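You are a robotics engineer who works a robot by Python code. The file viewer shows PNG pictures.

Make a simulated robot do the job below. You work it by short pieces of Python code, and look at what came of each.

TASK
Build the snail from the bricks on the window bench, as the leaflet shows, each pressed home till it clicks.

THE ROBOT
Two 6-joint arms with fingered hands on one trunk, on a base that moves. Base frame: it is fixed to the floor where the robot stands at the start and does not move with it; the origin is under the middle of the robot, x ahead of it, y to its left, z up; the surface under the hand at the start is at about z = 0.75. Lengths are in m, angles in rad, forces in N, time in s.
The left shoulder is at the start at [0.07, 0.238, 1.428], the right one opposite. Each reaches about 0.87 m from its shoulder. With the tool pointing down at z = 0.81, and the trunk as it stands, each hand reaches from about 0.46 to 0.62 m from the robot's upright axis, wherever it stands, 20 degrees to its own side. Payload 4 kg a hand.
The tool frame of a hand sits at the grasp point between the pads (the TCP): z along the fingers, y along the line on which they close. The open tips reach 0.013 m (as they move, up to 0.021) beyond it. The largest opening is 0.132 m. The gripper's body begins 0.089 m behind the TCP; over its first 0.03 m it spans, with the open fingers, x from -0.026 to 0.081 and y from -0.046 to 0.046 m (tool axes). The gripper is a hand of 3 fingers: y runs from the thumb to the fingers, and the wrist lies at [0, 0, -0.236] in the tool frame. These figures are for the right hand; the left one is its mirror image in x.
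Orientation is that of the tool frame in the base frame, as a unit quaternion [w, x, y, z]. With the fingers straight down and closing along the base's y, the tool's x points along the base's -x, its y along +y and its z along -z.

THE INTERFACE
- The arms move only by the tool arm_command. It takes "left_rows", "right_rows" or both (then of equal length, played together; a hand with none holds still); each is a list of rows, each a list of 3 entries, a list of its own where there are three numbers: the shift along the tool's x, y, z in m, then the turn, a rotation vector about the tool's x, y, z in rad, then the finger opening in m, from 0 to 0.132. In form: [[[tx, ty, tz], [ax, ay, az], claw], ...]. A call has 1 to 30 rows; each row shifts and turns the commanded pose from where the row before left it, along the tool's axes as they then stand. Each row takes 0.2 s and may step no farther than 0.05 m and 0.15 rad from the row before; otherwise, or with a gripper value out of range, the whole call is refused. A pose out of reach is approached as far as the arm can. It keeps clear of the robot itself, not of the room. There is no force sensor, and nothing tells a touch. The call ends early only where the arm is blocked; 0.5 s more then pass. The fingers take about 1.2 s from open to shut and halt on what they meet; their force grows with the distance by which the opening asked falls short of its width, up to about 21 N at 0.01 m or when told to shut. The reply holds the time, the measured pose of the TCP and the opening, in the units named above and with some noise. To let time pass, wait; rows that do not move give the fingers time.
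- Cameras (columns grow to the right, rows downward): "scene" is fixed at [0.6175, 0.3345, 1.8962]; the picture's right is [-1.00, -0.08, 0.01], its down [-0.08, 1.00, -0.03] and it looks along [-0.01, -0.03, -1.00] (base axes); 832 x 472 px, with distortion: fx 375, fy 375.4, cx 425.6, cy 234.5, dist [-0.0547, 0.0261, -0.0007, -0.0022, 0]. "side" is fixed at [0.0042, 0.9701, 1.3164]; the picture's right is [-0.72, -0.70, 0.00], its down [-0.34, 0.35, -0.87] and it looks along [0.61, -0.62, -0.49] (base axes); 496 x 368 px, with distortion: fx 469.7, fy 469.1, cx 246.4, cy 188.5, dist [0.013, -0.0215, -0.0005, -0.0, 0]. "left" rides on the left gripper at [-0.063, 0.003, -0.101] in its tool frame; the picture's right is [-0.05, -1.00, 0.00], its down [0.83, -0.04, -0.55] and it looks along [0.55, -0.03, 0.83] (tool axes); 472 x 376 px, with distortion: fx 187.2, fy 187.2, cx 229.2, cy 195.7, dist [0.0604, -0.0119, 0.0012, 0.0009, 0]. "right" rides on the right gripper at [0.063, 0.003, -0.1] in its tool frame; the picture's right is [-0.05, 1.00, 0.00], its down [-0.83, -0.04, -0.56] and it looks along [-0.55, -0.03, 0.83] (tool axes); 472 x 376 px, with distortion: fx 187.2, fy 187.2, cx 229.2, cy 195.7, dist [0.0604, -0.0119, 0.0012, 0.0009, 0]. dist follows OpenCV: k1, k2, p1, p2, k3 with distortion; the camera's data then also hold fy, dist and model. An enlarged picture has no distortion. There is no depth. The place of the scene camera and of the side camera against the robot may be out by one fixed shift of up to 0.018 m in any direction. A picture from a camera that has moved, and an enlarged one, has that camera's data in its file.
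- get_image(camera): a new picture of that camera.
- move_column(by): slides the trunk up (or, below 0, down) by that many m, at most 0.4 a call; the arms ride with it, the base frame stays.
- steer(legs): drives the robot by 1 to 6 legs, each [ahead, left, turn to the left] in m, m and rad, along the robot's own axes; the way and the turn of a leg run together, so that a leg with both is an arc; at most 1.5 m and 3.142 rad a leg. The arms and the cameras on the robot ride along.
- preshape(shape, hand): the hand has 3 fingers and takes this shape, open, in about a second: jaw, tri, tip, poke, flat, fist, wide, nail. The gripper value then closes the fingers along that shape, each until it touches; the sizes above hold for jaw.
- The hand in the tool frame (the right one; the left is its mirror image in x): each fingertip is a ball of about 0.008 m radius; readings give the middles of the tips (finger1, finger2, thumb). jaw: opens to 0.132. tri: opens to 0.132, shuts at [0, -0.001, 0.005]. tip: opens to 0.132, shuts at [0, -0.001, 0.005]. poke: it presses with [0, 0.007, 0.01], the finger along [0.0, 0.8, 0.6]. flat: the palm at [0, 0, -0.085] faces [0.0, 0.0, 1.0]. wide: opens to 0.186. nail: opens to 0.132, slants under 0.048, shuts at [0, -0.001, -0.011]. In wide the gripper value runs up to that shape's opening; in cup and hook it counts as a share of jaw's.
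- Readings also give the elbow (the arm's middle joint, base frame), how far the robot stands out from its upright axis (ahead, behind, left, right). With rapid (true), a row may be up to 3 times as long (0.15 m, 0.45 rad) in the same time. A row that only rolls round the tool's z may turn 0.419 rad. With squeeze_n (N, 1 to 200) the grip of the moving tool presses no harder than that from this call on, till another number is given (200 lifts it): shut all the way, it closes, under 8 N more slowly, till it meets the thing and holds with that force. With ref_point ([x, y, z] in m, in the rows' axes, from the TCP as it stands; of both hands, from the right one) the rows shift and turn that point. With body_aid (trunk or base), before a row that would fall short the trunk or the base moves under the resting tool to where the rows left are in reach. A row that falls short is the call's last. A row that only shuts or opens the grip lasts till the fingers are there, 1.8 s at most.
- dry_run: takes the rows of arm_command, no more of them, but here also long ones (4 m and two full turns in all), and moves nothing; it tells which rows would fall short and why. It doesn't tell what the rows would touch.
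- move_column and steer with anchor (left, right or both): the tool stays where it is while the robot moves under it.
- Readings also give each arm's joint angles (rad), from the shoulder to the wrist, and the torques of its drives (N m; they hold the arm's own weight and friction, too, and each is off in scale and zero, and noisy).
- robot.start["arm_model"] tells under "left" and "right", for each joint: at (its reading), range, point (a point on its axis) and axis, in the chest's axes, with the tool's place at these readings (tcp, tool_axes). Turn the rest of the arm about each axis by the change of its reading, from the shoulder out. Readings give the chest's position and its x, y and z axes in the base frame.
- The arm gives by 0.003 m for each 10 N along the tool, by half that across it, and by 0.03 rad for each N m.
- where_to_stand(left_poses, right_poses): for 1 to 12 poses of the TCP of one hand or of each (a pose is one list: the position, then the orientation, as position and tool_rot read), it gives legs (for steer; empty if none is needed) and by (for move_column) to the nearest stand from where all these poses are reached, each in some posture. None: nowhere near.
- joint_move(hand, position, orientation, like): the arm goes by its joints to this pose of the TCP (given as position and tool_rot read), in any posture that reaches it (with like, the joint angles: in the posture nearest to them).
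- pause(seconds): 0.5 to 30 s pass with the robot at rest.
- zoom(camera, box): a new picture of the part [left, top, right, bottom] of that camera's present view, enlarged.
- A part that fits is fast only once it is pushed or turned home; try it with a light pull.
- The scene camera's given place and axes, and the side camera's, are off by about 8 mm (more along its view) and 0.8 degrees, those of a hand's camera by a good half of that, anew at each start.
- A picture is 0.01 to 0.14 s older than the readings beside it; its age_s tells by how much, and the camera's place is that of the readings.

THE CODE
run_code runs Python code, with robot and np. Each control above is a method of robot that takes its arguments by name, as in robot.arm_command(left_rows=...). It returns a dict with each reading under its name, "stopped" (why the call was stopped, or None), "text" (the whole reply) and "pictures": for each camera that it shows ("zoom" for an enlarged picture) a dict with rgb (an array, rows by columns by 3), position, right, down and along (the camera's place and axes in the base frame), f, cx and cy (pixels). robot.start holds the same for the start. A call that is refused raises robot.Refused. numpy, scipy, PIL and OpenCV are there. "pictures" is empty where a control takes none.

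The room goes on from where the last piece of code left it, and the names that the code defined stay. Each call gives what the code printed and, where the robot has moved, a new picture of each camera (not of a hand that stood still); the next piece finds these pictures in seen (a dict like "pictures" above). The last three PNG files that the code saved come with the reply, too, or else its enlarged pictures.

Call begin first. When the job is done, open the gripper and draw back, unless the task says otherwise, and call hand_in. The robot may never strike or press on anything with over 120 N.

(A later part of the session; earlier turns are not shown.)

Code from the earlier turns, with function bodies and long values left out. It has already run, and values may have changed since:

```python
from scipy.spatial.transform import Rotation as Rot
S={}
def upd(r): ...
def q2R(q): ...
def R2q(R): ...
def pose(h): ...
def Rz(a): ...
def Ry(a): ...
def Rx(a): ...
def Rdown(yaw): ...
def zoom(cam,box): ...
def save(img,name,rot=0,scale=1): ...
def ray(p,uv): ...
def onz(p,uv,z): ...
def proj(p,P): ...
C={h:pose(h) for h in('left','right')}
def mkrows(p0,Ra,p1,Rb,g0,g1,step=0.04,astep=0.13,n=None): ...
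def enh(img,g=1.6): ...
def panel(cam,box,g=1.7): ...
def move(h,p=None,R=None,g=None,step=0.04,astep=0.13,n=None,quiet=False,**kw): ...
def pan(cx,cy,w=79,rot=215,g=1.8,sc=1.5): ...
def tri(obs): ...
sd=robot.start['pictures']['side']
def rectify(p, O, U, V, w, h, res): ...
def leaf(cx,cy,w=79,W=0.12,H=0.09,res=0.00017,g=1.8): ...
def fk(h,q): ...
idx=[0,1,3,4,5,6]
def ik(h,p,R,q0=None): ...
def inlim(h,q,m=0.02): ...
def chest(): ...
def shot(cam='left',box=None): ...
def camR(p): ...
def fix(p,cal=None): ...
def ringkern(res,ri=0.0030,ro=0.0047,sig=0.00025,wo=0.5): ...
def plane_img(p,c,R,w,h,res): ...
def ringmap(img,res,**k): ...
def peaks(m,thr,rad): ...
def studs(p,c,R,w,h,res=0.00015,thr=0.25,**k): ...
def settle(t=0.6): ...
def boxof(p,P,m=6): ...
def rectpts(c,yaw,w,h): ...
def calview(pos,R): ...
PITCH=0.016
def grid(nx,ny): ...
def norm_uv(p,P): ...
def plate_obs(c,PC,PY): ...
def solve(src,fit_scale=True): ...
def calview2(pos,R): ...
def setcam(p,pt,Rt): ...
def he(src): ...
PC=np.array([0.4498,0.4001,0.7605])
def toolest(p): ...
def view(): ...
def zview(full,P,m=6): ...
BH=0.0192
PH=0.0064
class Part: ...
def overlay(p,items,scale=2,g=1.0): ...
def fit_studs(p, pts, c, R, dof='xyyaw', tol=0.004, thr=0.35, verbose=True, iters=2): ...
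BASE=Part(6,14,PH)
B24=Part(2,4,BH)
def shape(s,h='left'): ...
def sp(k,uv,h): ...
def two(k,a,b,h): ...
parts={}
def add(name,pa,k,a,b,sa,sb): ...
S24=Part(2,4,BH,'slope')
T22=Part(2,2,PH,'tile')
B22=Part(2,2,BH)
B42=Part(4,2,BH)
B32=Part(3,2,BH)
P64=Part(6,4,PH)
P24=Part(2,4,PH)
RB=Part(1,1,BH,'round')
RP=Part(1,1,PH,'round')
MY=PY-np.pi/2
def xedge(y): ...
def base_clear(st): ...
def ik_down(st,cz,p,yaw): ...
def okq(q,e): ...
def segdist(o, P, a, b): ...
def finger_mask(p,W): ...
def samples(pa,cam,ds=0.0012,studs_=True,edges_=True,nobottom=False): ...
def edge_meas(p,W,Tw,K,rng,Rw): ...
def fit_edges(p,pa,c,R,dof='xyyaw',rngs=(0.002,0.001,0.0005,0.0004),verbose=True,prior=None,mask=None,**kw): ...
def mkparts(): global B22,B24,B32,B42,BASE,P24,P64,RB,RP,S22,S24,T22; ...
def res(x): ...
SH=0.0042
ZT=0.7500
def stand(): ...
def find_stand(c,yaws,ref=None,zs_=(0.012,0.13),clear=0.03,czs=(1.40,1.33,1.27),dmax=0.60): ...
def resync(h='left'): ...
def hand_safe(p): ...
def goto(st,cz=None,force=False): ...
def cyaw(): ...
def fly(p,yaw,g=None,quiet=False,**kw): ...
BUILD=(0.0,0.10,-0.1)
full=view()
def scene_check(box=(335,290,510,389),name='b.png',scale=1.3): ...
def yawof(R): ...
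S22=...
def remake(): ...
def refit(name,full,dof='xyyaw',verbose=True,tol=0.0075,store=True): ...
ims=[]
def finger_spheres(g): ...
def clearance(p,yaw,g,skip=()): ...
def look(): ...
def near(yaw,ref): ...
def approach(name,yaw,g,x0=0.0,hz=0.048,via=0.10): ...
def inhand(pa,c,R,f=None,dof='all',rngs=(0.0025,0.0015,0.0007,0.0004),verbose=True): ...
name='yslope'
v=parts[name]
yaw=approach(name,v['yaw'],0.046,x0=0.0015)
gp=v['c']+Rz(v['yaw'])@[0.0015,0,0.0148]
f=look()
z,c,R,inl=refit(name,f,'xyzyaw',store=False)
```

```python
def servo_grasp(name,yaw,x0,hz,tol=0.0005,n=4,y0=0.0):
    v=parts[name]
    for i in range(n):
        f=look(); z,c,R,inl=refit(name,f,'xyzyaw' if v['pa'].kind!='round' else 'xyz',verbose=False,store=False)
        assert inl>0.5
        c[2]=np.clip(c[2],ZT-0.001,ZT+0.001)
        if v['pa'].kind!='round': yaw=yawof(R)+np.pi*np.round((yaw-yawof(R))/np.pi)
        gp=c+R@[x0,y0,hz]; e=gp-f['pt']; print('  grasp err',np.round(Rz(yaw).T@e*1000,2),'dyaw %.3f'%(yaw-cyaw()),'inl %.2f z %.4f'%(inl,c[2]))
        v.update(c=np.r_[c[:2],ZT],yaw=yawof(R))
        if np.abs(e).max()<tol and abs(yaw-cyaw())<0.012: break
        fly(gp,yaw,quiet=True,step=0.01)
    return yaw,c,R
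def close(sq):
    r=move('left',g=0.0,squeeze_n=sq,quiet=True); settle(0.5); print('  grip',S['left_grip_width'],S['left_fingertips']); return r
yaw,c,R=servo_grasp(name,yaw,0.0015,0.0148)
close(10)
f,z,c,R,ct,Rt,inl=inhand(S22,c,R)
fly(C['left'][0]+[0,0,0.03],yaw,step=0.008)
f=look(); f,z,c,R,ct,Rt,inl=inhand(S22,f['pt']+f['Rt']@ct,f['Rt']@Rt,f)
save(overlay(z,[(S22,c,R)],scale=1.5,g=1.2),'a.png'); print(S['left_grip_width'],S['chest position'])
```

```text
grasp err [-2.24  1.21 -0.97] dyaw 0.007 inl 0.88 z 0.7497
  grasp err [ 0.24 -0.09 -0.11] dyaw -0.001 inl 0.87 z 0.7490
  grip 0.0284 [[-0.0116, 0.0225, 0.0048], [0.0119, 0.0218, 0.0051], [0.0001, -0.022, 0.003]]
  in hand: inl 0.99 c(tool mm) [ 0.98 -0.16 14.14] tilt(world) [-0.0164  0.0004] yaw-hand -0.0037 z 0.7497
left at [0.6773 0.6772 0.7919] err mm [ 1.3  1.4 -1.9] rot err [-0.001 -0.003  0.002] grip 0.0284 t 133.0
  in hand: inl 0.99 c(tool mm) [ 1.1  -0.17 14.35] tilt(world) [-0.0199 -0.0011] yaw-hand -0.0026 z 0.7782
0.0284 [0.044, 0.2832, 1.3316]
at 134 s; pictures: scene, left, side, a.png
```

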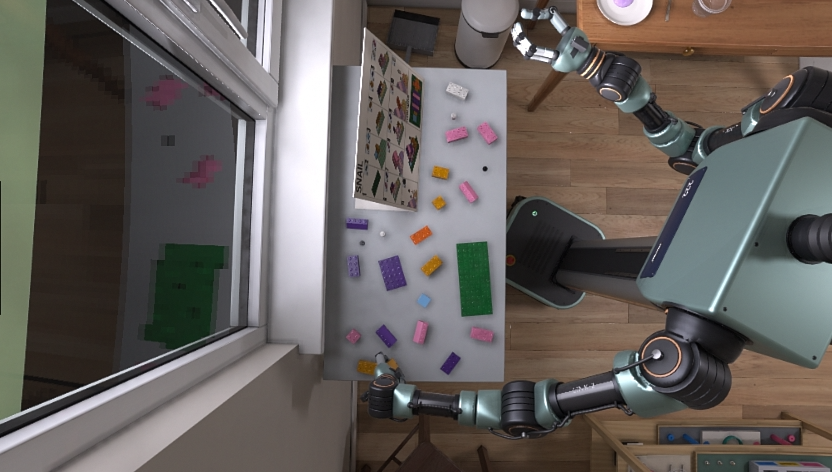

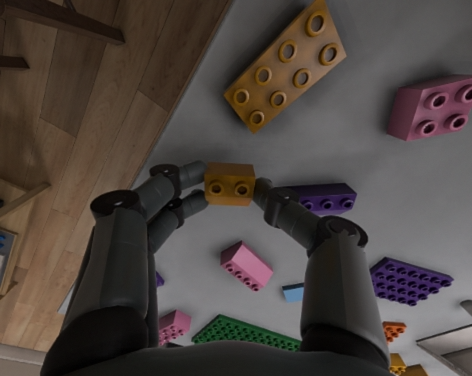

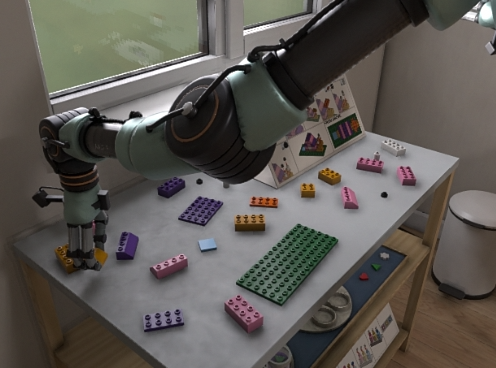

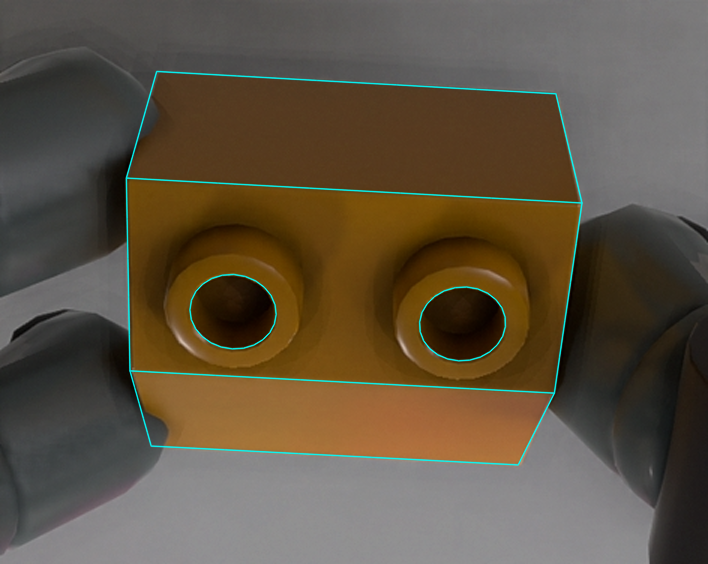

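```python
HELD=dict(name='yslope',pa=S22,ct=ct,Rt=Rt)
M=dict(c=np.r_[PC[:2],ZT],R=Rz(MY))   # base plate pose
placed=[]  # (name, Part, local pos, flip)
def slot(col,level,y=0.0): return np.array([(col-6.5)*PITCH,y,PH+level])
def boxhit(o,W,pa,c,R,m=0.001,top=None):
    ol=R.T@(o-c); L=(W-c)@R; d=L-ol
    lo=np.array([-pa.a-m,-pa.b-m,0]); hi=np.array([pa.a+m,pa.b+m,(pa.h+(SH if len(pa.studs) else 0)) if top is None else top])
    with np.errstate(divide='ignore',invalid='ignore'):
        t1=(lo-ol)/d; t2=(hi-ol)/d
    tn=np.minimum(t1,t2).max(1); tf=np.maximum(t1,t2).min(1)
    return (tn<tf)&(tn<0.999)&(tf>0)
def placed_world(): return [(pa,M['c']+M['R']@l,M['R']@Rz(np.pi*fl)) for n,pa,l,fl in placed]
def held_world(f): return (HELD['pa'],f['pt']+f['Rt']@HELD['ct'],f['Rt']@HELD['Rt'])
def fit_base(f,extra=(),verbose=True,tol=0.005):
    c,R=M['c'],M['R']; W=BASE.studs@R.T+c; ok=np.ones(len(W),bool); f['tips']=S['left_fingertips']
    for d in([0.004,0,0],[-0.004,0,0],[0,0.004,0],[0,-0.004,0]):
        ok&=finger_mask(f,W+d)
        for pa,cc,RR in list(placed_world())+list(extra): ok&=~boxhit(f['position'],W+d,pa,cc,RR)
    uv=proj(f,W); dv=W-f['position']; ok&=(uv[:,1]>10)&(uv[:,1]<265)&(uv[:,0]>10)&(uv[:,0]<460)&(-dv[:,2]/np.linalg.norm(dv,axis=1)>0.55)
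    z=zview(f,W[ok],m=12)
    o=fit_studs(z,BASE.studs[ok],c,R,'xyyaw',tol=tol,verbose=False,thr=0.4,iters=1)
    c,R,n,rms=fit_studs(z,BASE.studs[ok],o[0],o[1],'all',tol=0.0012,verbose=False,thr=0.4,iters=2)
    if verbose: print('  base: %d/%d rms %.3f'%(n,ok.sum(),rms),c,'yaw %.4f'%yawof(R),'tilt',np.round(Rot.from_matrix(R@Rz(yawof(R)).T).as_rotvec()[:2],4))
    assert n>=8 and rms<0.15,'bad base fit'
    M['c'],M['R']=c,R
    return z
def measure(l,fl,dof='all',verbose=True):
    f=look(); zb_=fit_base(f,[held_world(f)],verbose=verbose)
    pa,c,R=held_world(f); f,z,c,R,ct,Rt,inl=inhand(pa,c,R,f,dof=dof,rngs=(0.0012,0.0007,0.0004),verbose=False)
    if inl>0.5: HELD.update(ct=ct,Rt=Rt)
    Rg=M['R']@Rz(np.pi*fl); e=M['R'].T@(c-M['c'])-l; er=Rot.from_matrix(M['R'].T@R@Rg.T@M['R']).as_rotvec()
    print('  part vs slot mm',np.round(e*1000,2),'rot',np.round(er,4),'inl %.2f'%inl,'in tool',np.round(ct*1000,2))
    return f,z,zb_,e,er
def goal(l,fl,up):
    Rg=M['R']@Rz(np.pi*fl); cg=M['c']+M['R']@(l+[0,0,up])
    Rtool=Rg@HELD['Rt'].T; return cg-Rtool@HELD['ct'],Rtool
def align(l,fl,up,tol=0.00025,n=5,dof='all'):
    for i in range(n):
        f,z,zb_,e,er=measure(l,fl,dof,verbose=(i==0))
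        if np.abs(e[:2]).max()<tol and abs(e[2]-up)<0.0008 and abs(er[2])<0.006 and np.abs(er[:2]).max()<0.012: break
        if i<n-1:
            p,R=goal(l,fl,up); r=move('left',p,R,quiet=True,step=0.01); assert not r['bad']
    return f,z,zb_,e,er
def show(f,z,zb_,name='a.png'):
    it=[(BASE,M['c'],M['R'])]
    save(np.hstack([overlay(z,[held_world(f)] if HELD else [],scale=1.4,g=1.2),overlay(zb_,it,scale=1.4,g=1.2)]),name)
def sidezoom(P,w=83,g=1.3):
    uv=proj(sd,P)[0]+SIDEOFF; return enh(zoom('side',[uv[0]-w/2,uv[1]-w*0.371,uv[0]+w/2,uv[1]+w*0.371])['rgb'],g)
SIDEOFF=np.array([237,286])-proj(sd,M['c']+M['R']@[-0.112,0.048,PH])[0]; print(SIDEOFF)
fly([0.66,0.66,0.89],yaw,quiet=True); fly([0.58,0.50,0.90],-1.8,quiet=True)
goto(BUILD,1.40)
l=slot(3.5,0)
p,R=goal(l,0,0.06); fly(p,MY); p,R=goal(l,0,0.02); move('left',p,R)
f,z,zb_,e,er=align(l,0,0.008); show(f,z,zb_)
```

```text
[4.0757 5.874 ]
stand (0.0048, 0.1018, -0.107) chest z 1.3992 hand [0.4531 0.467  0.9016] clear 0.108
left at [0.4395 0.447  0.8295] err mm [-2.3  0.5 -1.3] rot err [ 0.005 -0.004 -0.002] grip 0.0291 t 145.1
left at [0.4403 0.4472 0.7915] err mm [-1.5  0.7  0.7] rot err [ 0.     0.001 -0.004] grip 0.0291 t 145.9
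  base: 36/36 rms 0.049 [0.4494 0.3996 0.7497] yaw -1.4017 tilt [-0.0035  0.0016]
  part vs slot mm [-0.87 -1.61 22.26] rot [0.0111 0.0044 0.0011] inl 1.00 in tool [ 0.81 -0.49 13.83]
  part vs slot mm [0.4  0.23 6.96] rot [ 0.0001 -0.0045  0.0006] inl 1.00 in tool [ 0.82 -0.5  13.87]
  part vs slot mm [-0.02  0.03  7.94] rot [-0.0005  0.0041  0.0009] inl 1.00 in tool [ 0.83 -0.5  13.88]
at 149 s; pictures: scene, right, left, side, a.png
```

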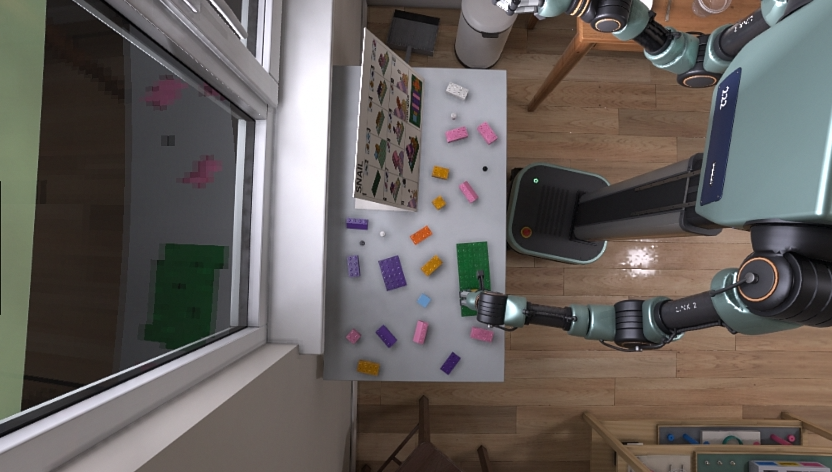

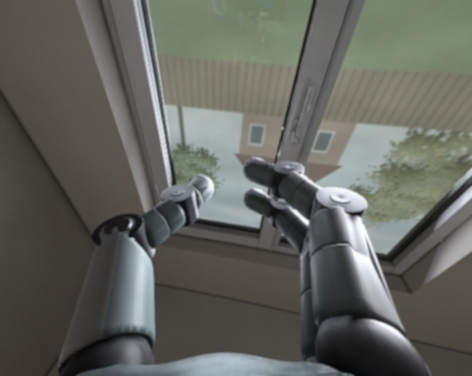

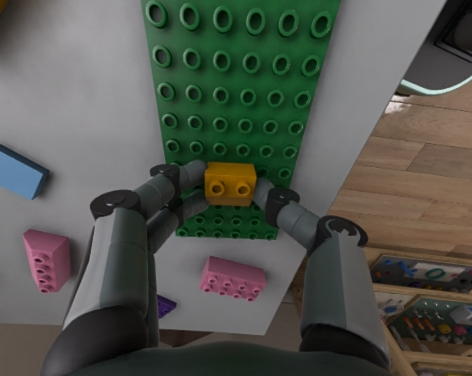

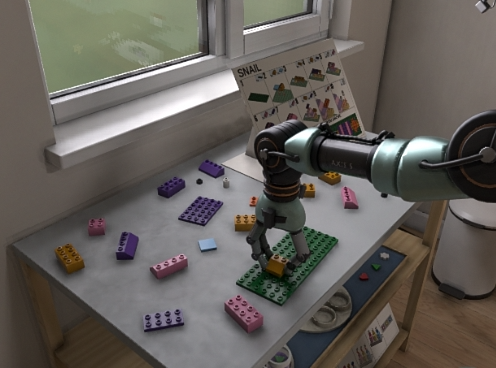

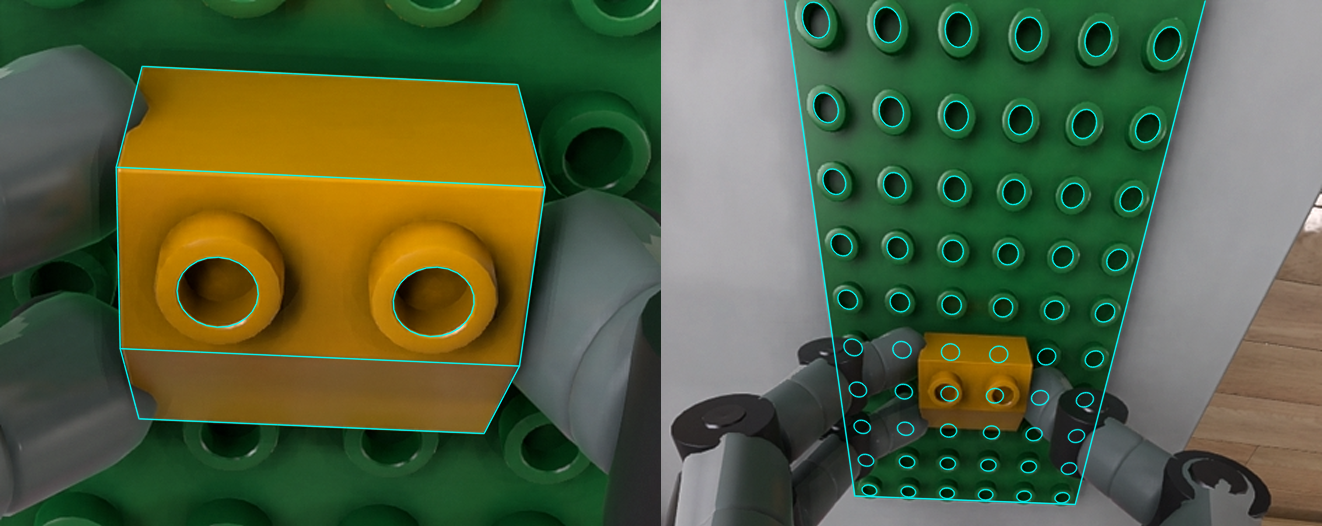

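```python
def rel(d,g=None,step=0.002,**kw):
    r=move('left',C['left'][0]+np.array(d,float),g=g,step=step,quiet=True,**kw); return r
def tq(n=3):
    a=[]
    for i in range(n): settle(0.5); a.append(S['left_joint torques'])
    return np.mean(a,0)
def jac():
    q=np.array(S['left_joint angles']); p0,R_,_=fk('left',q); J=[]
    for i in idx:
        q2=q.copy(); q2[i]+=1e-5; J.append((fk('left',q2)[0]-p0)/1e-5)
    return np.array(J)
def fz(t,t0):
    J=jac(); return -float(J[:3,2]@(t-t0)[idx][:3]/(J[:3,2]@J[:3,2]))
t0=tq(); print(t0)
for d in(0.003,0.0015,0.0015,0.0015):
    rel([0,0,-d]); f,z,zb_,e,er=measure(l,0,verbose=False); t=tq(2); print('   F~%.1f'%fz(t,t0),S['left_grip_width'])
show(f,z,zb_); save(sidezoom(M['c']+M['R']@l),'b.png',scale=2)
```

```text
[ 5.8267  6.17   -0.1267  3.4567  0.08   -0.0333  0.0067]
  part vs slot mm [0.6  0.76 4.94] rot [0.0014 0.0062 0.001 ] inl 1.00 in tool [ 0.83 -0.5  13.84]
   F~1.9 0.0291
  part vs slot mm [0.56 0.74 4.88] rot [0.002  0.0114 0.0011] inl 1.00 in tool [ 0.87 -0.52 13.77]
   F~3.7 0.0293
  part vs slot mm [0.58 0.82 4.85] rot [0.0029 0.0136 0.0007] inl 1.00 in tool [ 0.88 -0.6  13.68]
   F~5.8 0.029
  part vs slot mm [0.57 0.81 4.87] rot [0.0032 0.0137 0.001 ] inl 1.00 in tool [ 0.89 -0.74 13.61]
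   F~6.9 0.0293
at 158 s; pictures: scene, left, side, a.png, b.png
```

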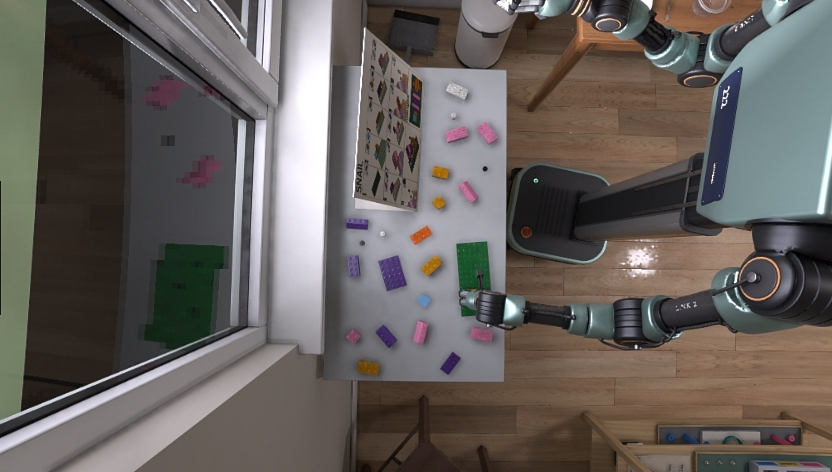

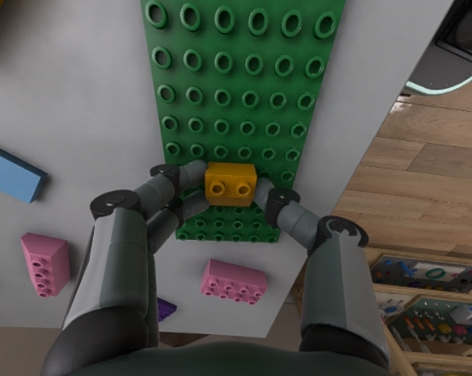

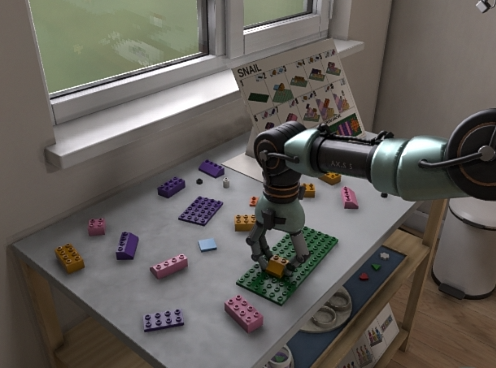

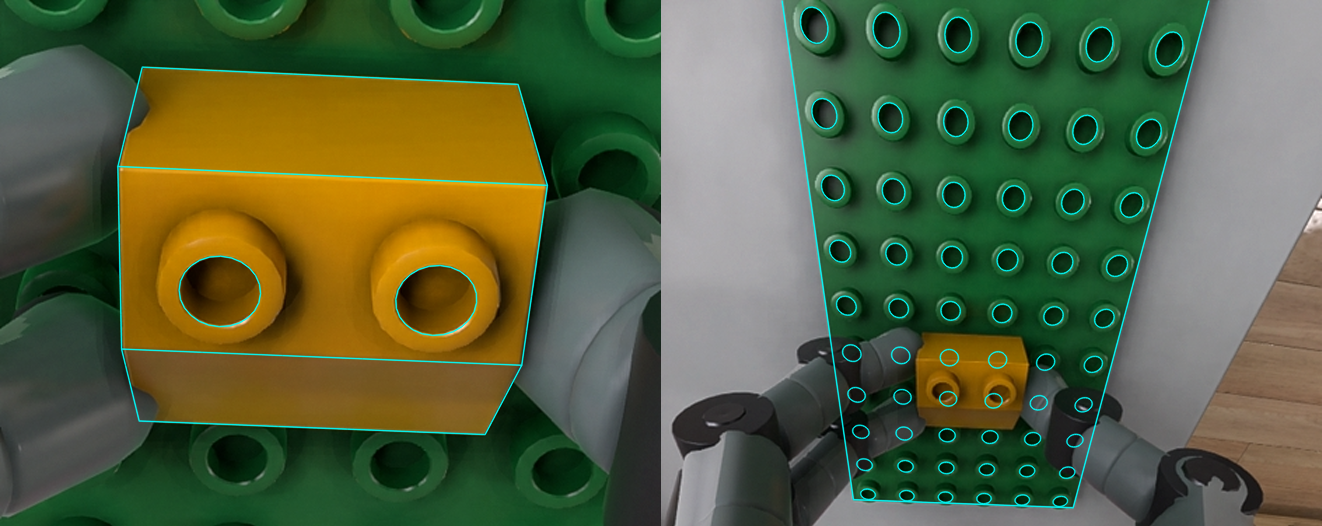

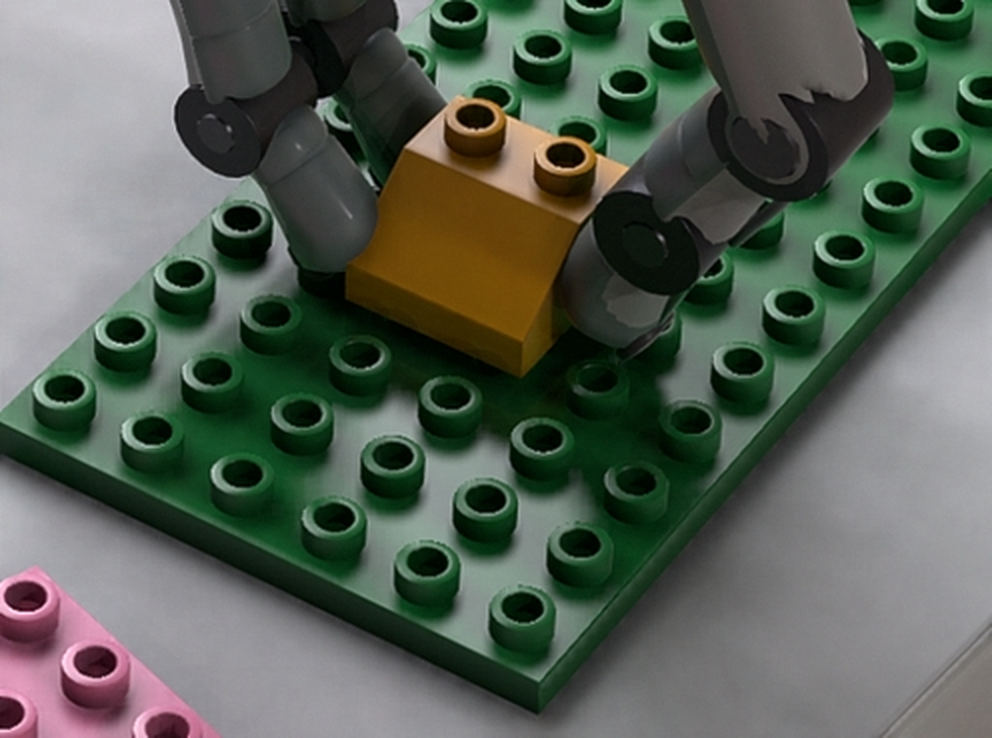

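```python
rel([0,0,0.010]); measure(l,0,verbose=False)
for d in([0,0,0],[0,0,0],[0,0,-0.001],[0,0,-0.001],[0,0,-0.001],[0,0,0.003],[0,0,-0.003],[0,0,0.003],[0.0005,0,0],[0.0005,0,0],[-0.001,0,0],[0,0.0005,0],[0,0.0005,0],[0,-0.001,0]):
    rel(M['R']@np.array(d,float)); print(np.array(d)*1000,end=''); measure(l,0,verbose=False)
save(np.zeros((8,8,3),np.uint8),'a.png')
```

```text
part vs slot mm [-0.03  0.38  9.83] rot [0.006  0.0077 0.001 ] inl 1.00 in tool [ 0.86 -0.6  13.73]
[0 0 0]  part vs slot mm [-0.06  0.41  9.82] rot [0.0054 0.0078 0.0012] inl 1.00 in tool [ 0.86 -0.61 13.73]
[0 0 0]  part vs slot mm [0.01 0.43 9.78] rot [0.0051 0.0079 0.001 ] inl 1.00 in tool [ 0.86 -0.61 13.74]
[ 0.  0. -1.]  part vs slot mm [-0.42  0.13  8.67] rot [0.0047 0.0076 0.0012] inl 1.00 in tool [ 0.86 -0.61 13.73]
[ 0.  0. -1.]  part vs slot mm [-0.62  1.    7.68] rot [0.0051 0.0082 0.001 ] inl 1.00 in tool [ 0.87 -0.61 13.75]
[ 0.  0. -1.]  part vs slot mm [-0.85 -0.1   6.62] rot [0.0051 0.0078 0.0013] inl 1.00 in tool [ 0.84 -0.6  13.71]
[0. 0. 3.]  part vs slot mm [-1.09  0.65 10.19] rot [0.0051 0.0078 0.001 ] inl 1.00 in tool [ 0.86 -0.61 13.75]
[ 0.  0. -3.]  part vs slot mm [-0.4   0.4   7.25] rot [0.0048 0.0078 0.0012] inl 1.00 in tool [ 0.86 -0.61 13.75]
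[0. 0. 3.]  part vs slot mm [-0.75  0.24  9.71] rot [0.0044 0.0077 0.0011] inl 1.00 in tool [ 0.85 -0.61 13.73]
[0.5 0.  0. ]  part vs slot mm [0.13 1.11 9.73] rot [0.0057 0.0078 0.0011] inl 1.00 in tool [ 0.86 -0.61 13.73]
[0.5 0.  0. ]  part vs slot mm [0.16 1.02 9.64] rot [0.0055 0.0078 0.0013] inl 1.00 in tool [ 0.87 -0.61 13.75]
[-1.  0.  0.]  part vs slot mm [0.13 1.05 9.69] rot [0.0058 0.0077 0.0012] inl 1.00 in tool [ 0.86 -0.61 13.74]
[0.  0.5 0. ]  part vs slot mm [0.26 1.65 9.39] rot [-0.0045 -0.01   -0.0031] inl 1.00 in tool [ 0.7  -0.01 14.04]
[0.  0.5 0. ]  part vs slot mm [0.29 1.64 9.35] rot [-0.0039 -0.0099 -0.0009] inl 1.00 in tool [ 0.7  -0.02 14.08]
[ 0. -1.  0.]  part vs slot mm [-0.42  1.65  9.36] rot [-0.0051 -0.01   -0.0011] inl 1.00 in tool [ 0.69 -0.03 14.09]
at 174 s; pictures: scene, left, side, a.png
```

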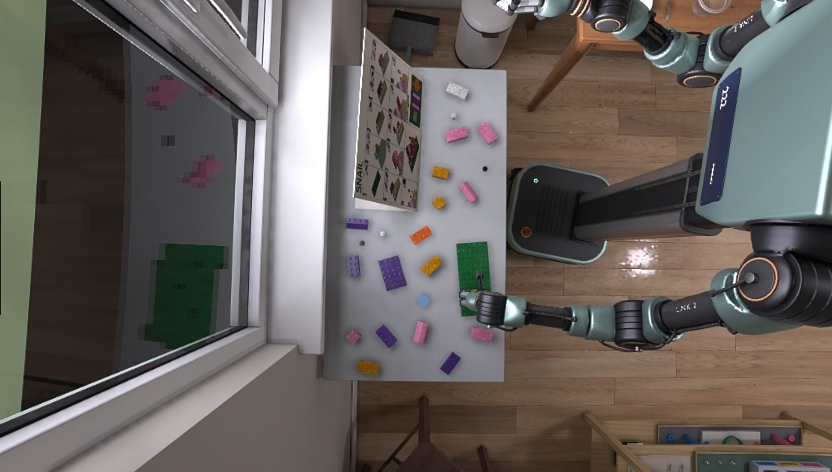

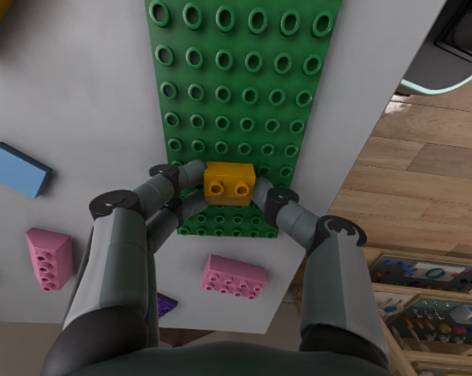

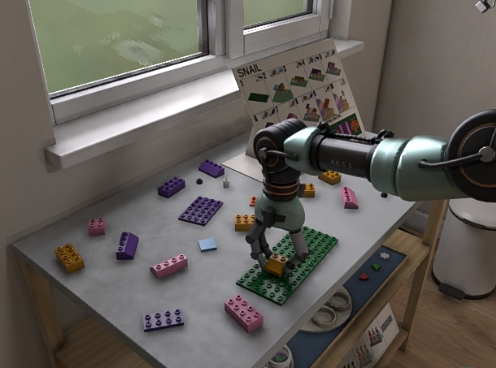

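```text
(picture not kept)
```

```python
def align(l,fl,up,tol=0.0003,n=12,dof='all',ztol=0.0006,ttol=0.012):
    for i in range(n):
        f,z,zb_,e,er=measure(l,fl,dof,verbose=(i==0))
        rot_ok=abs(er[2])<0.006 and np.abs(er[:2]).max()<ttol
        if np.abs(e[:2]).max()<tol and abs(e[2]-up)<ztol and rot_ok: break
        if i<n-1:
            p,R=goal(l,fl,up)
            if rot_ok:
                d=-(e-[0,0,up]); k=1.0 if np.abs(d).max()>0.0015 or i==0 else 0.6
                r=rel(M['R']@d*k,step=0.01)
            else: r=move('left',p,R,quiet=True,step=0.01)
            assert not r['bad']
    return f,z,zb_,e,er
f,z,zb_,e,er=align(l,0,0.0058)
show(f,z,zb_); save(sidezoom(M['c']+M['R']@l),'b.png',scale=2)
```

```text
base: 37/37 rms 0.053 [0.4506 0.3999 0.7494] yaw -1.3992 tilt [-0.0019  0.0006]
  part vs slot mm [-0.34  1.63  9.45] rot [-0.0033 -0.0101 -0.0008] inl 1.00 in tool [ 0.68 -0.02 14.07]
  part vs slot mm [ 0.3  -0.51  6.31] rot [-0.0038 -0.01   -0.0008] inl 0.99 in tool [ 0.68 -0.02 14.07]
  part vs slot mm [ 0.3  -0.52  6.37] rot [-0.0042 -0.0102 -0.0008] inl 1.00 in tool [ 0.68 -0.02 14.06]
  part vs slot mm [ 0.3  -0.49  6.37] rot [-0.0042 -0.0101 -0.0008] inl 1.00 in tool [ 0.67 -0.02 14.07]
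  part vs slot mm [-0.85  0.5   5.37] rot [-0.0039 -0.0098 -0.0007] inl 1.00 in tool [ 0.68 -0.03 14.08]
  part vs slot mm [-0.09  0.28  5.27] rot [-0.004  -0.0103 -0.0007] inl 0.99 in tool [ 0.68 -0.02 14.09]
at 179 s; pictures: scene, left, side, a.png, b.png
```

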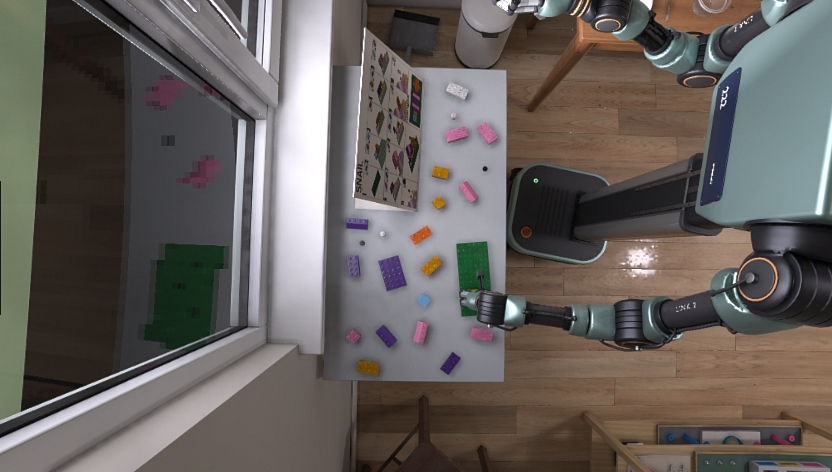

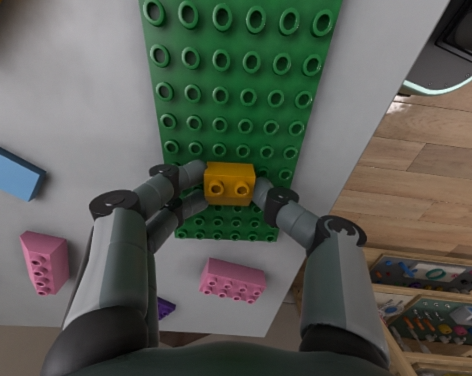

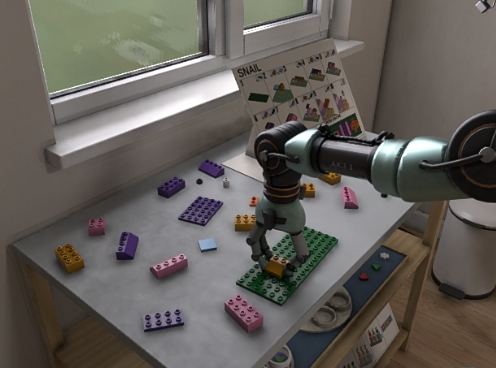

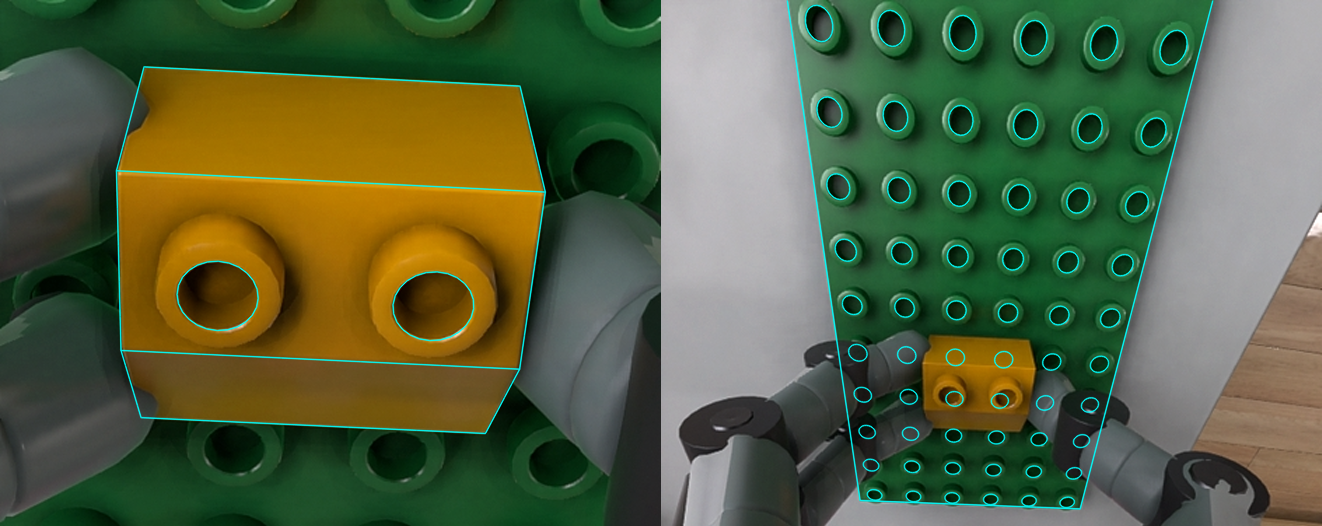

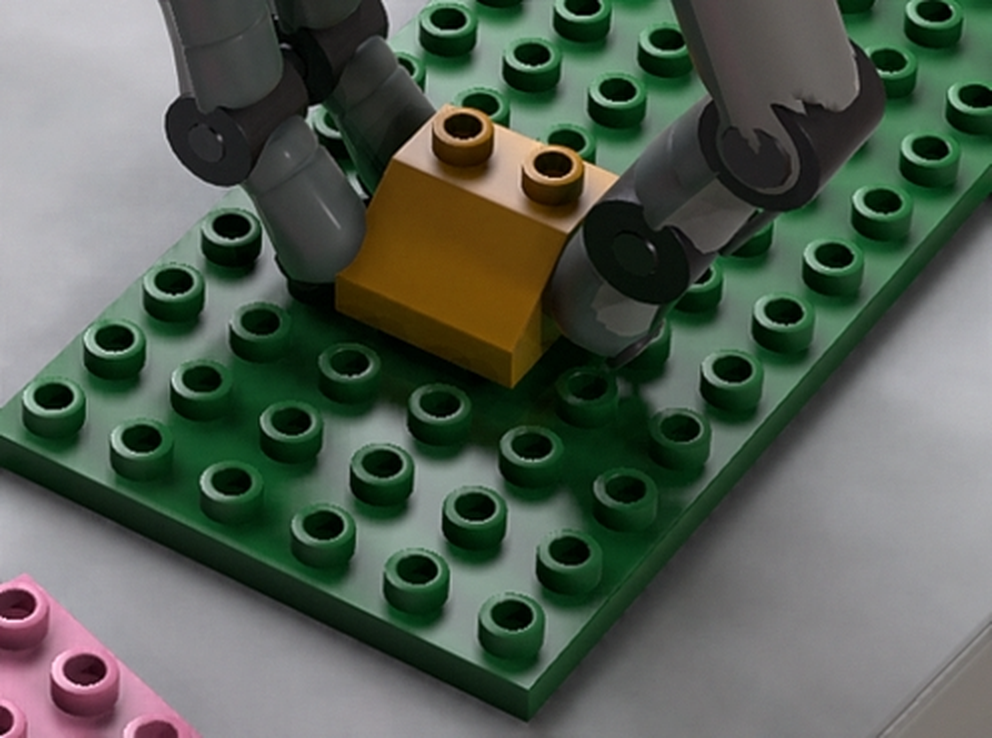

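```python
def check(pa,l,fl,up=0.002,dof='all',f=None,verbose=True,rngs=(0.0025,0.0015,0.0007,0.0004),others=None):
    f=f or look(); Rg=M['R']@Rz(np.pi*fl); c=M['c']+M['R']@(l+[0,0,up])
    zb_=fit_base(f,[(pa,c,Rg)],verbose=verbose)
    Rg=M['R']@Rz(np.pi*fl); c=M['c']+M['R']@(l+[0,0,up])
    z=zview(f,pa.hull()@Rg.T+c,m=8)
    occ=[w for w,pl in zip(placed_world(),placed) if not(pl[1] is pa and np.allclose(pl[2],l))]
    def mask(W):
        ok=np.ones(len(W),bool)
        for pa2,cc,RR in occ: ok&=~boxhit(z['position'],W,pa2,cc,RR,m=-0.0005)
        return ok
    c,R,inl=fit_edges(z,pa,c,Rg,dof,rngs=rngs,verbose=False,mask=mask,nobottom=True)
    e=M['R'].T@(c-M['c'])-l; er=Rot.from_matrix(M['R'].T@R@Rg.T@M['R']).as_rotvec()
    print('  seat: offset mm',np.round(e*1000,2),'rot',np.round(er,4),'inl %.2f'%inl)
    return f,z,c,R,e,er
move('left',g=0.042,quiet=True); HELD={}
f,z,c,R,e,er=check(S22,l,0,0.003)
save(overlay(z,[(S22,c,R)],scale=1.5),'a.png'); save(sidezoom(M['c']+M['R']@l),'b.png',scale=2)
```

```text
base: 43/43 rms 0.051 [0.4491 0.4001 0.75  ] yaw -1.3994 tilt [-0.0011  0.0007]
  seat: offset mm [-0.53 -0.2   4.02] rot [-0.024   0.0328  0.0001] inl 1.00
at 180 s; pictures: scene, left, side, a.png, b.png
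```

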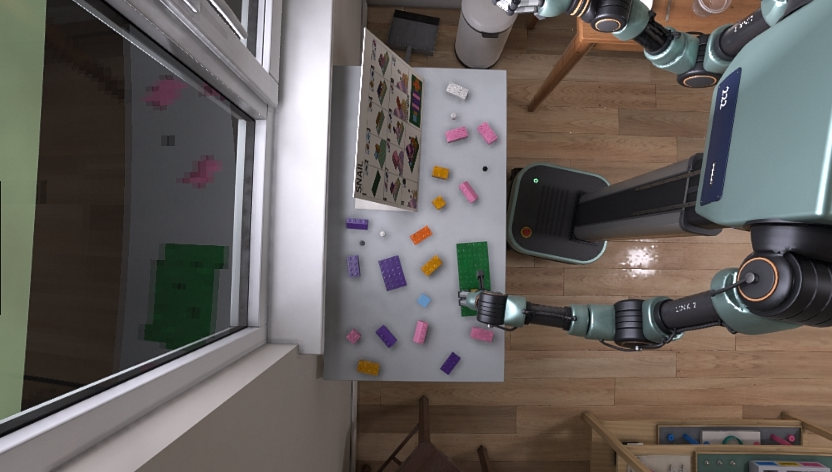

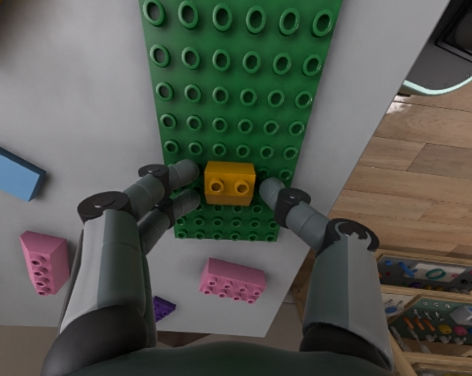

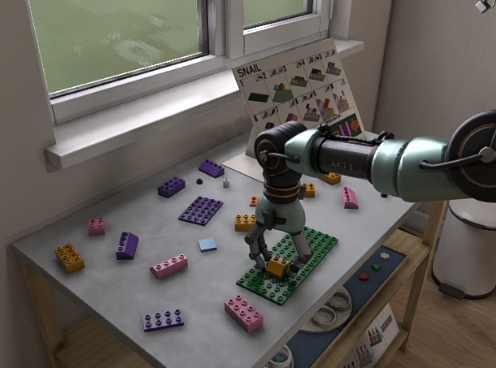

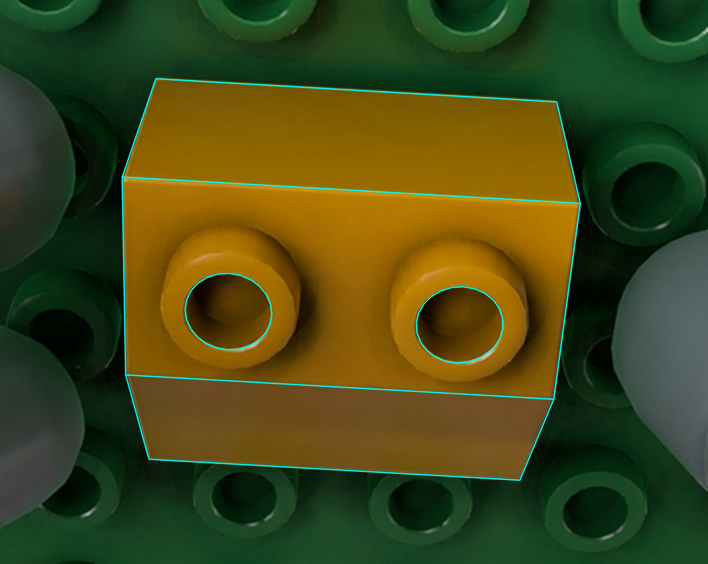

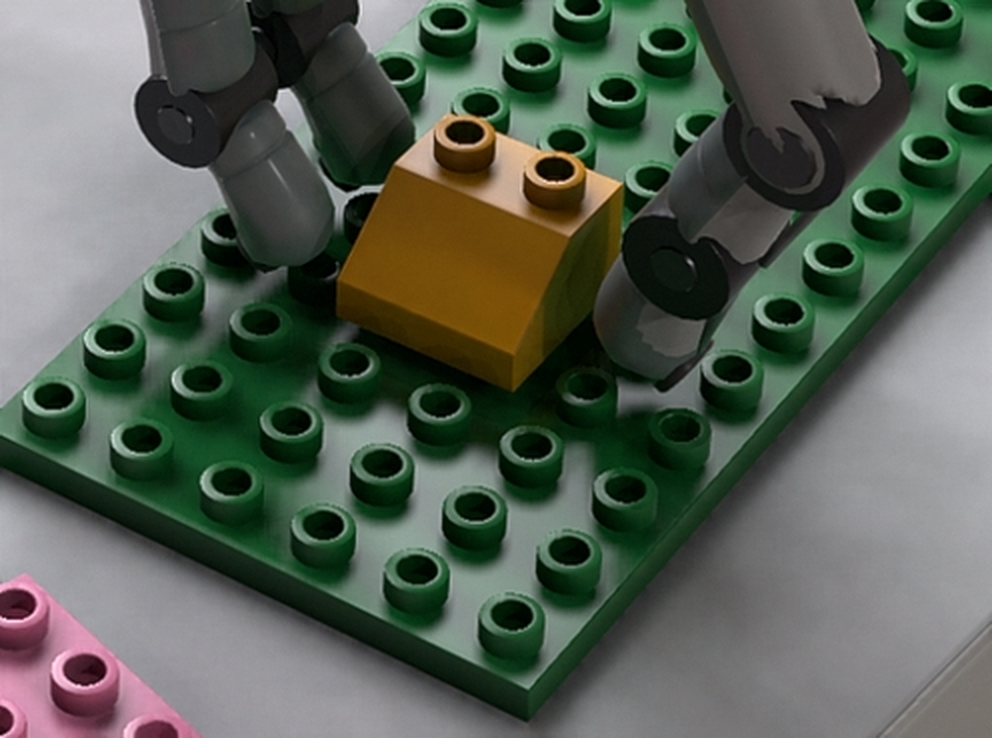

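```python
def mp(x,y,z): return M['c']+M['R']@np.array([x,y,z])
rel([0,0,0.035],step=0.01)
top=PH+BH+SH
fly(mp(l[0]+0.007,0,top+0.03),MY+np.pi/2,g=0.0,squeeze_n=200); settle(1)
f=look(); fit_base(f)
fly(mp(l[0]+0.007,0,top+0.004+0.018),MY+np.pi/2,quiet=True); f=look(); fit_base(f); print(M['R'].T@(f['pt']-M['c'])-l,S['left_fingertips'])
save(sidezoom(mp(*l)+[0,0,0.02]),'b.png',scale=2)
save(zview(f,S22.hull()@M['R'].T+mp(*l),m=25)['rgb'],'a.png',scale=1.5)
```

```text
left at [0.443  0.4399 0.8097] err mm [ 0.9 -0.7 -0.1] rot err [-0.006 -0.003 -0.   ] grip 0.0 t 184.5
  base: 58/60 rms 0.039 [0.4496 0.4003 0.7498] yaw -1.3989 tilt [ 0.0005 -0.0006]
  base: 56/57 rms 0.040 [0.4495 0.4006 0.7495] yaw -1.3990 tilt [-0.0009 -0.0006]
[0.0076 0.0003 0.0448] [[-0.0121, 0.0033, 0.004], [0.0123, 0.0034, 0.0042], [0.0, -0.0011, 0.003]]
at 187 s; pictures: scene, left, side, b.png, a.png
```

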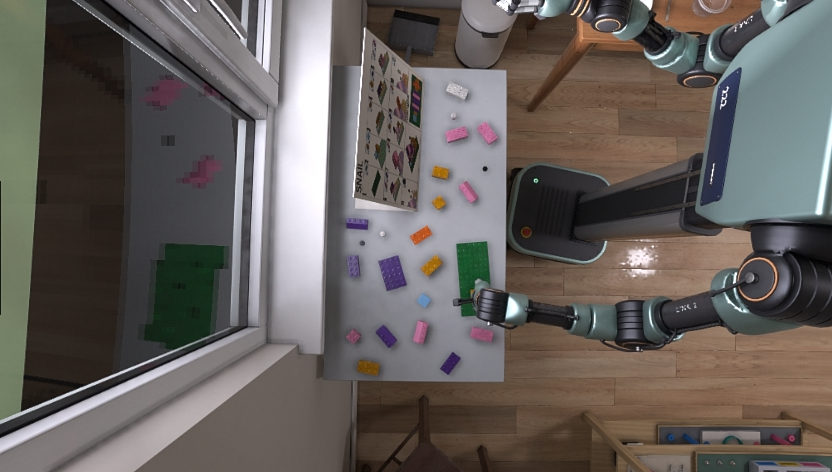

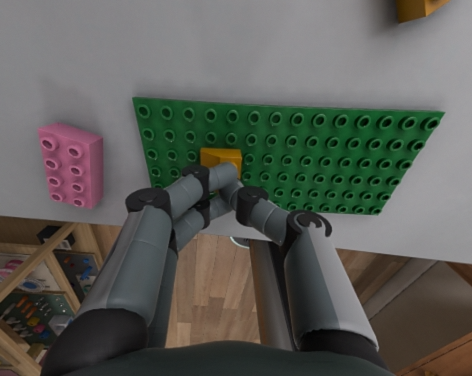

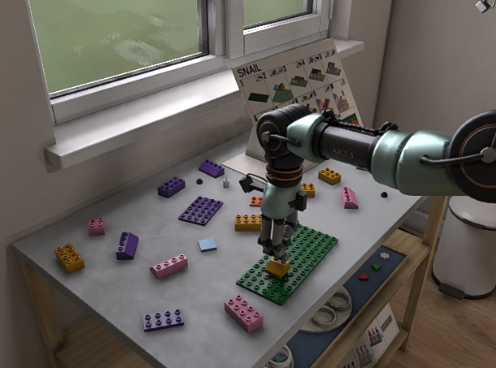

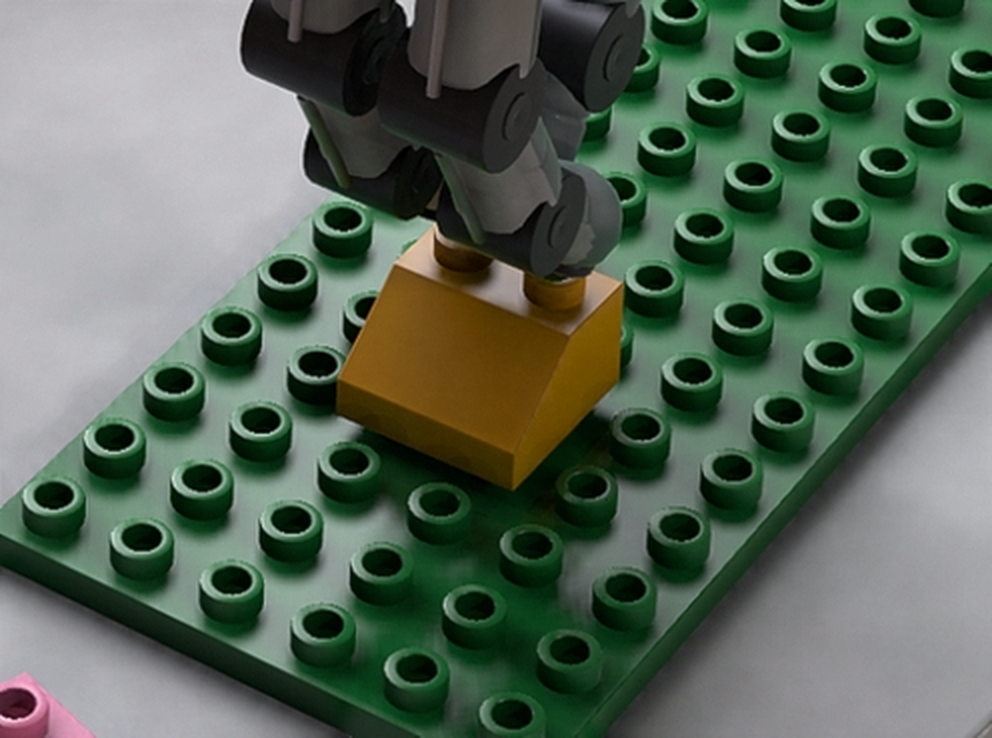

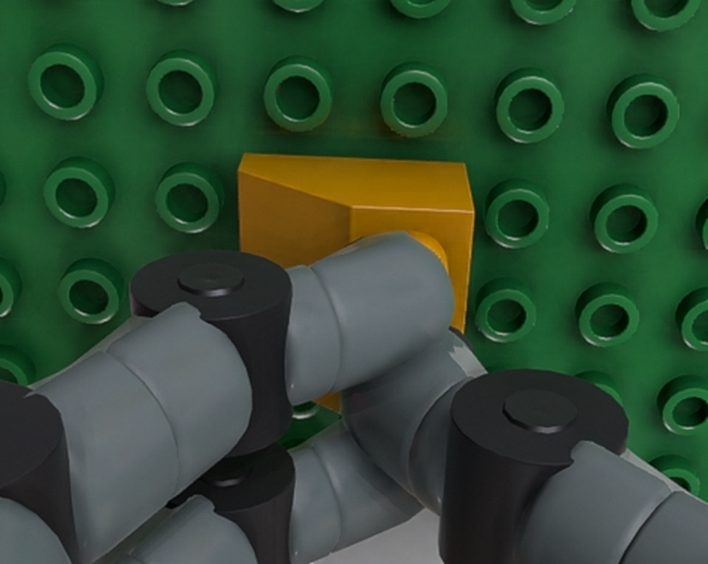

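```python
t0=tq(); tot=0
for d in(0.004,0.002,0.002,0.002,0.003,0.003):
    r=rel([0,0,-d]); tot+=d
    f,z,c,R,e,er=check(S22,l,0,max(e[2],0),verbose=False,dof='xyzyaw'); t=tq(2)
    print('cmd down %.0f'%(tot*1000),'tool',np.round((M['R'].T@(f['pt']-M['c'])-l)*1000,1),'F~%.1f'%fz(t,t0),S['left_fingertips'],r['stopped'])
    if e[2]<0.0006: break
save(overlay(z,[(S22,c,R)],scale=1.5),'a.png'); save(sidezoom(mp(*l)),'b.png',scale=2)
```

```text
seat: offset mm [0.37 0.39 4.91] rot [0.     0.     0.0156] inl 0.89
cmd down 4 tool [ 7.1  0.1 41.2] F~-0.0 [[-0.0121, 0.0033, 0.004], [0.0123, 0.0034, 0.0042], [0.0, -0.0011, 0.003]] None
  seat: offset mm [0.4  0.36 4.91] rot [0.     0.     0.0202] inl 0.90
cmd down 6 tool [ 6.7 -0.2 40.1] F~0.4 [[-0.0121, 0.0033, 0.004], [0.0122, 0.0025, 0.0041], [0.0, -0.0011, 0.003]] None
  seat: offset mm [1.05 0.86 6.4 ] rot [0.     0.     0.0374] inl 0.82
cmd down 8 tool [ 7.4 -0.5 39.4] F~2.6 [[-0.0117, 0.003, 0.003], [0.0122, 0.0025, 0.0041], [0.0, -0.0011, 0.003]] None
  seat: offset mm [1.39 1.7  7.75] rot [0.     0.0001 0.0319] inl 0.79
cmd down 10 tool [ 8.1 -0.3 38.4] F~3.3 [[-0.0118, 0.0021, 0.003], [0.0127, 0.0023, 0.0024], [0.0, -0.0011, 0.003]] None
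  seat: offset mm [1.8  2.15 8.26] rot [ 0.     -0.      0.0419] inl 0.77
cmd down 13 tool [ 8.5 -0.4 37.2] F~5.5 [[-0.0118, 0.0021, 0.003], [0.0127, 0.0023, 0.0024], [0.0, -0.0011, 0.003]] None
  seat: offset mm [1.78 2.21 8.45] rot [0.     0.0001 0.0397] inl 0.78
cmd down 16 tool [ 8.7 -0.3 37. ] F~10.3 [[-0.0118, 0.0021, 0.003], [0.0127, 0.0023, 0.0024], [0.0, -0.0011, 0.003]] None
at 201 s; pictures: scene, left, side, a.png, b.png
```

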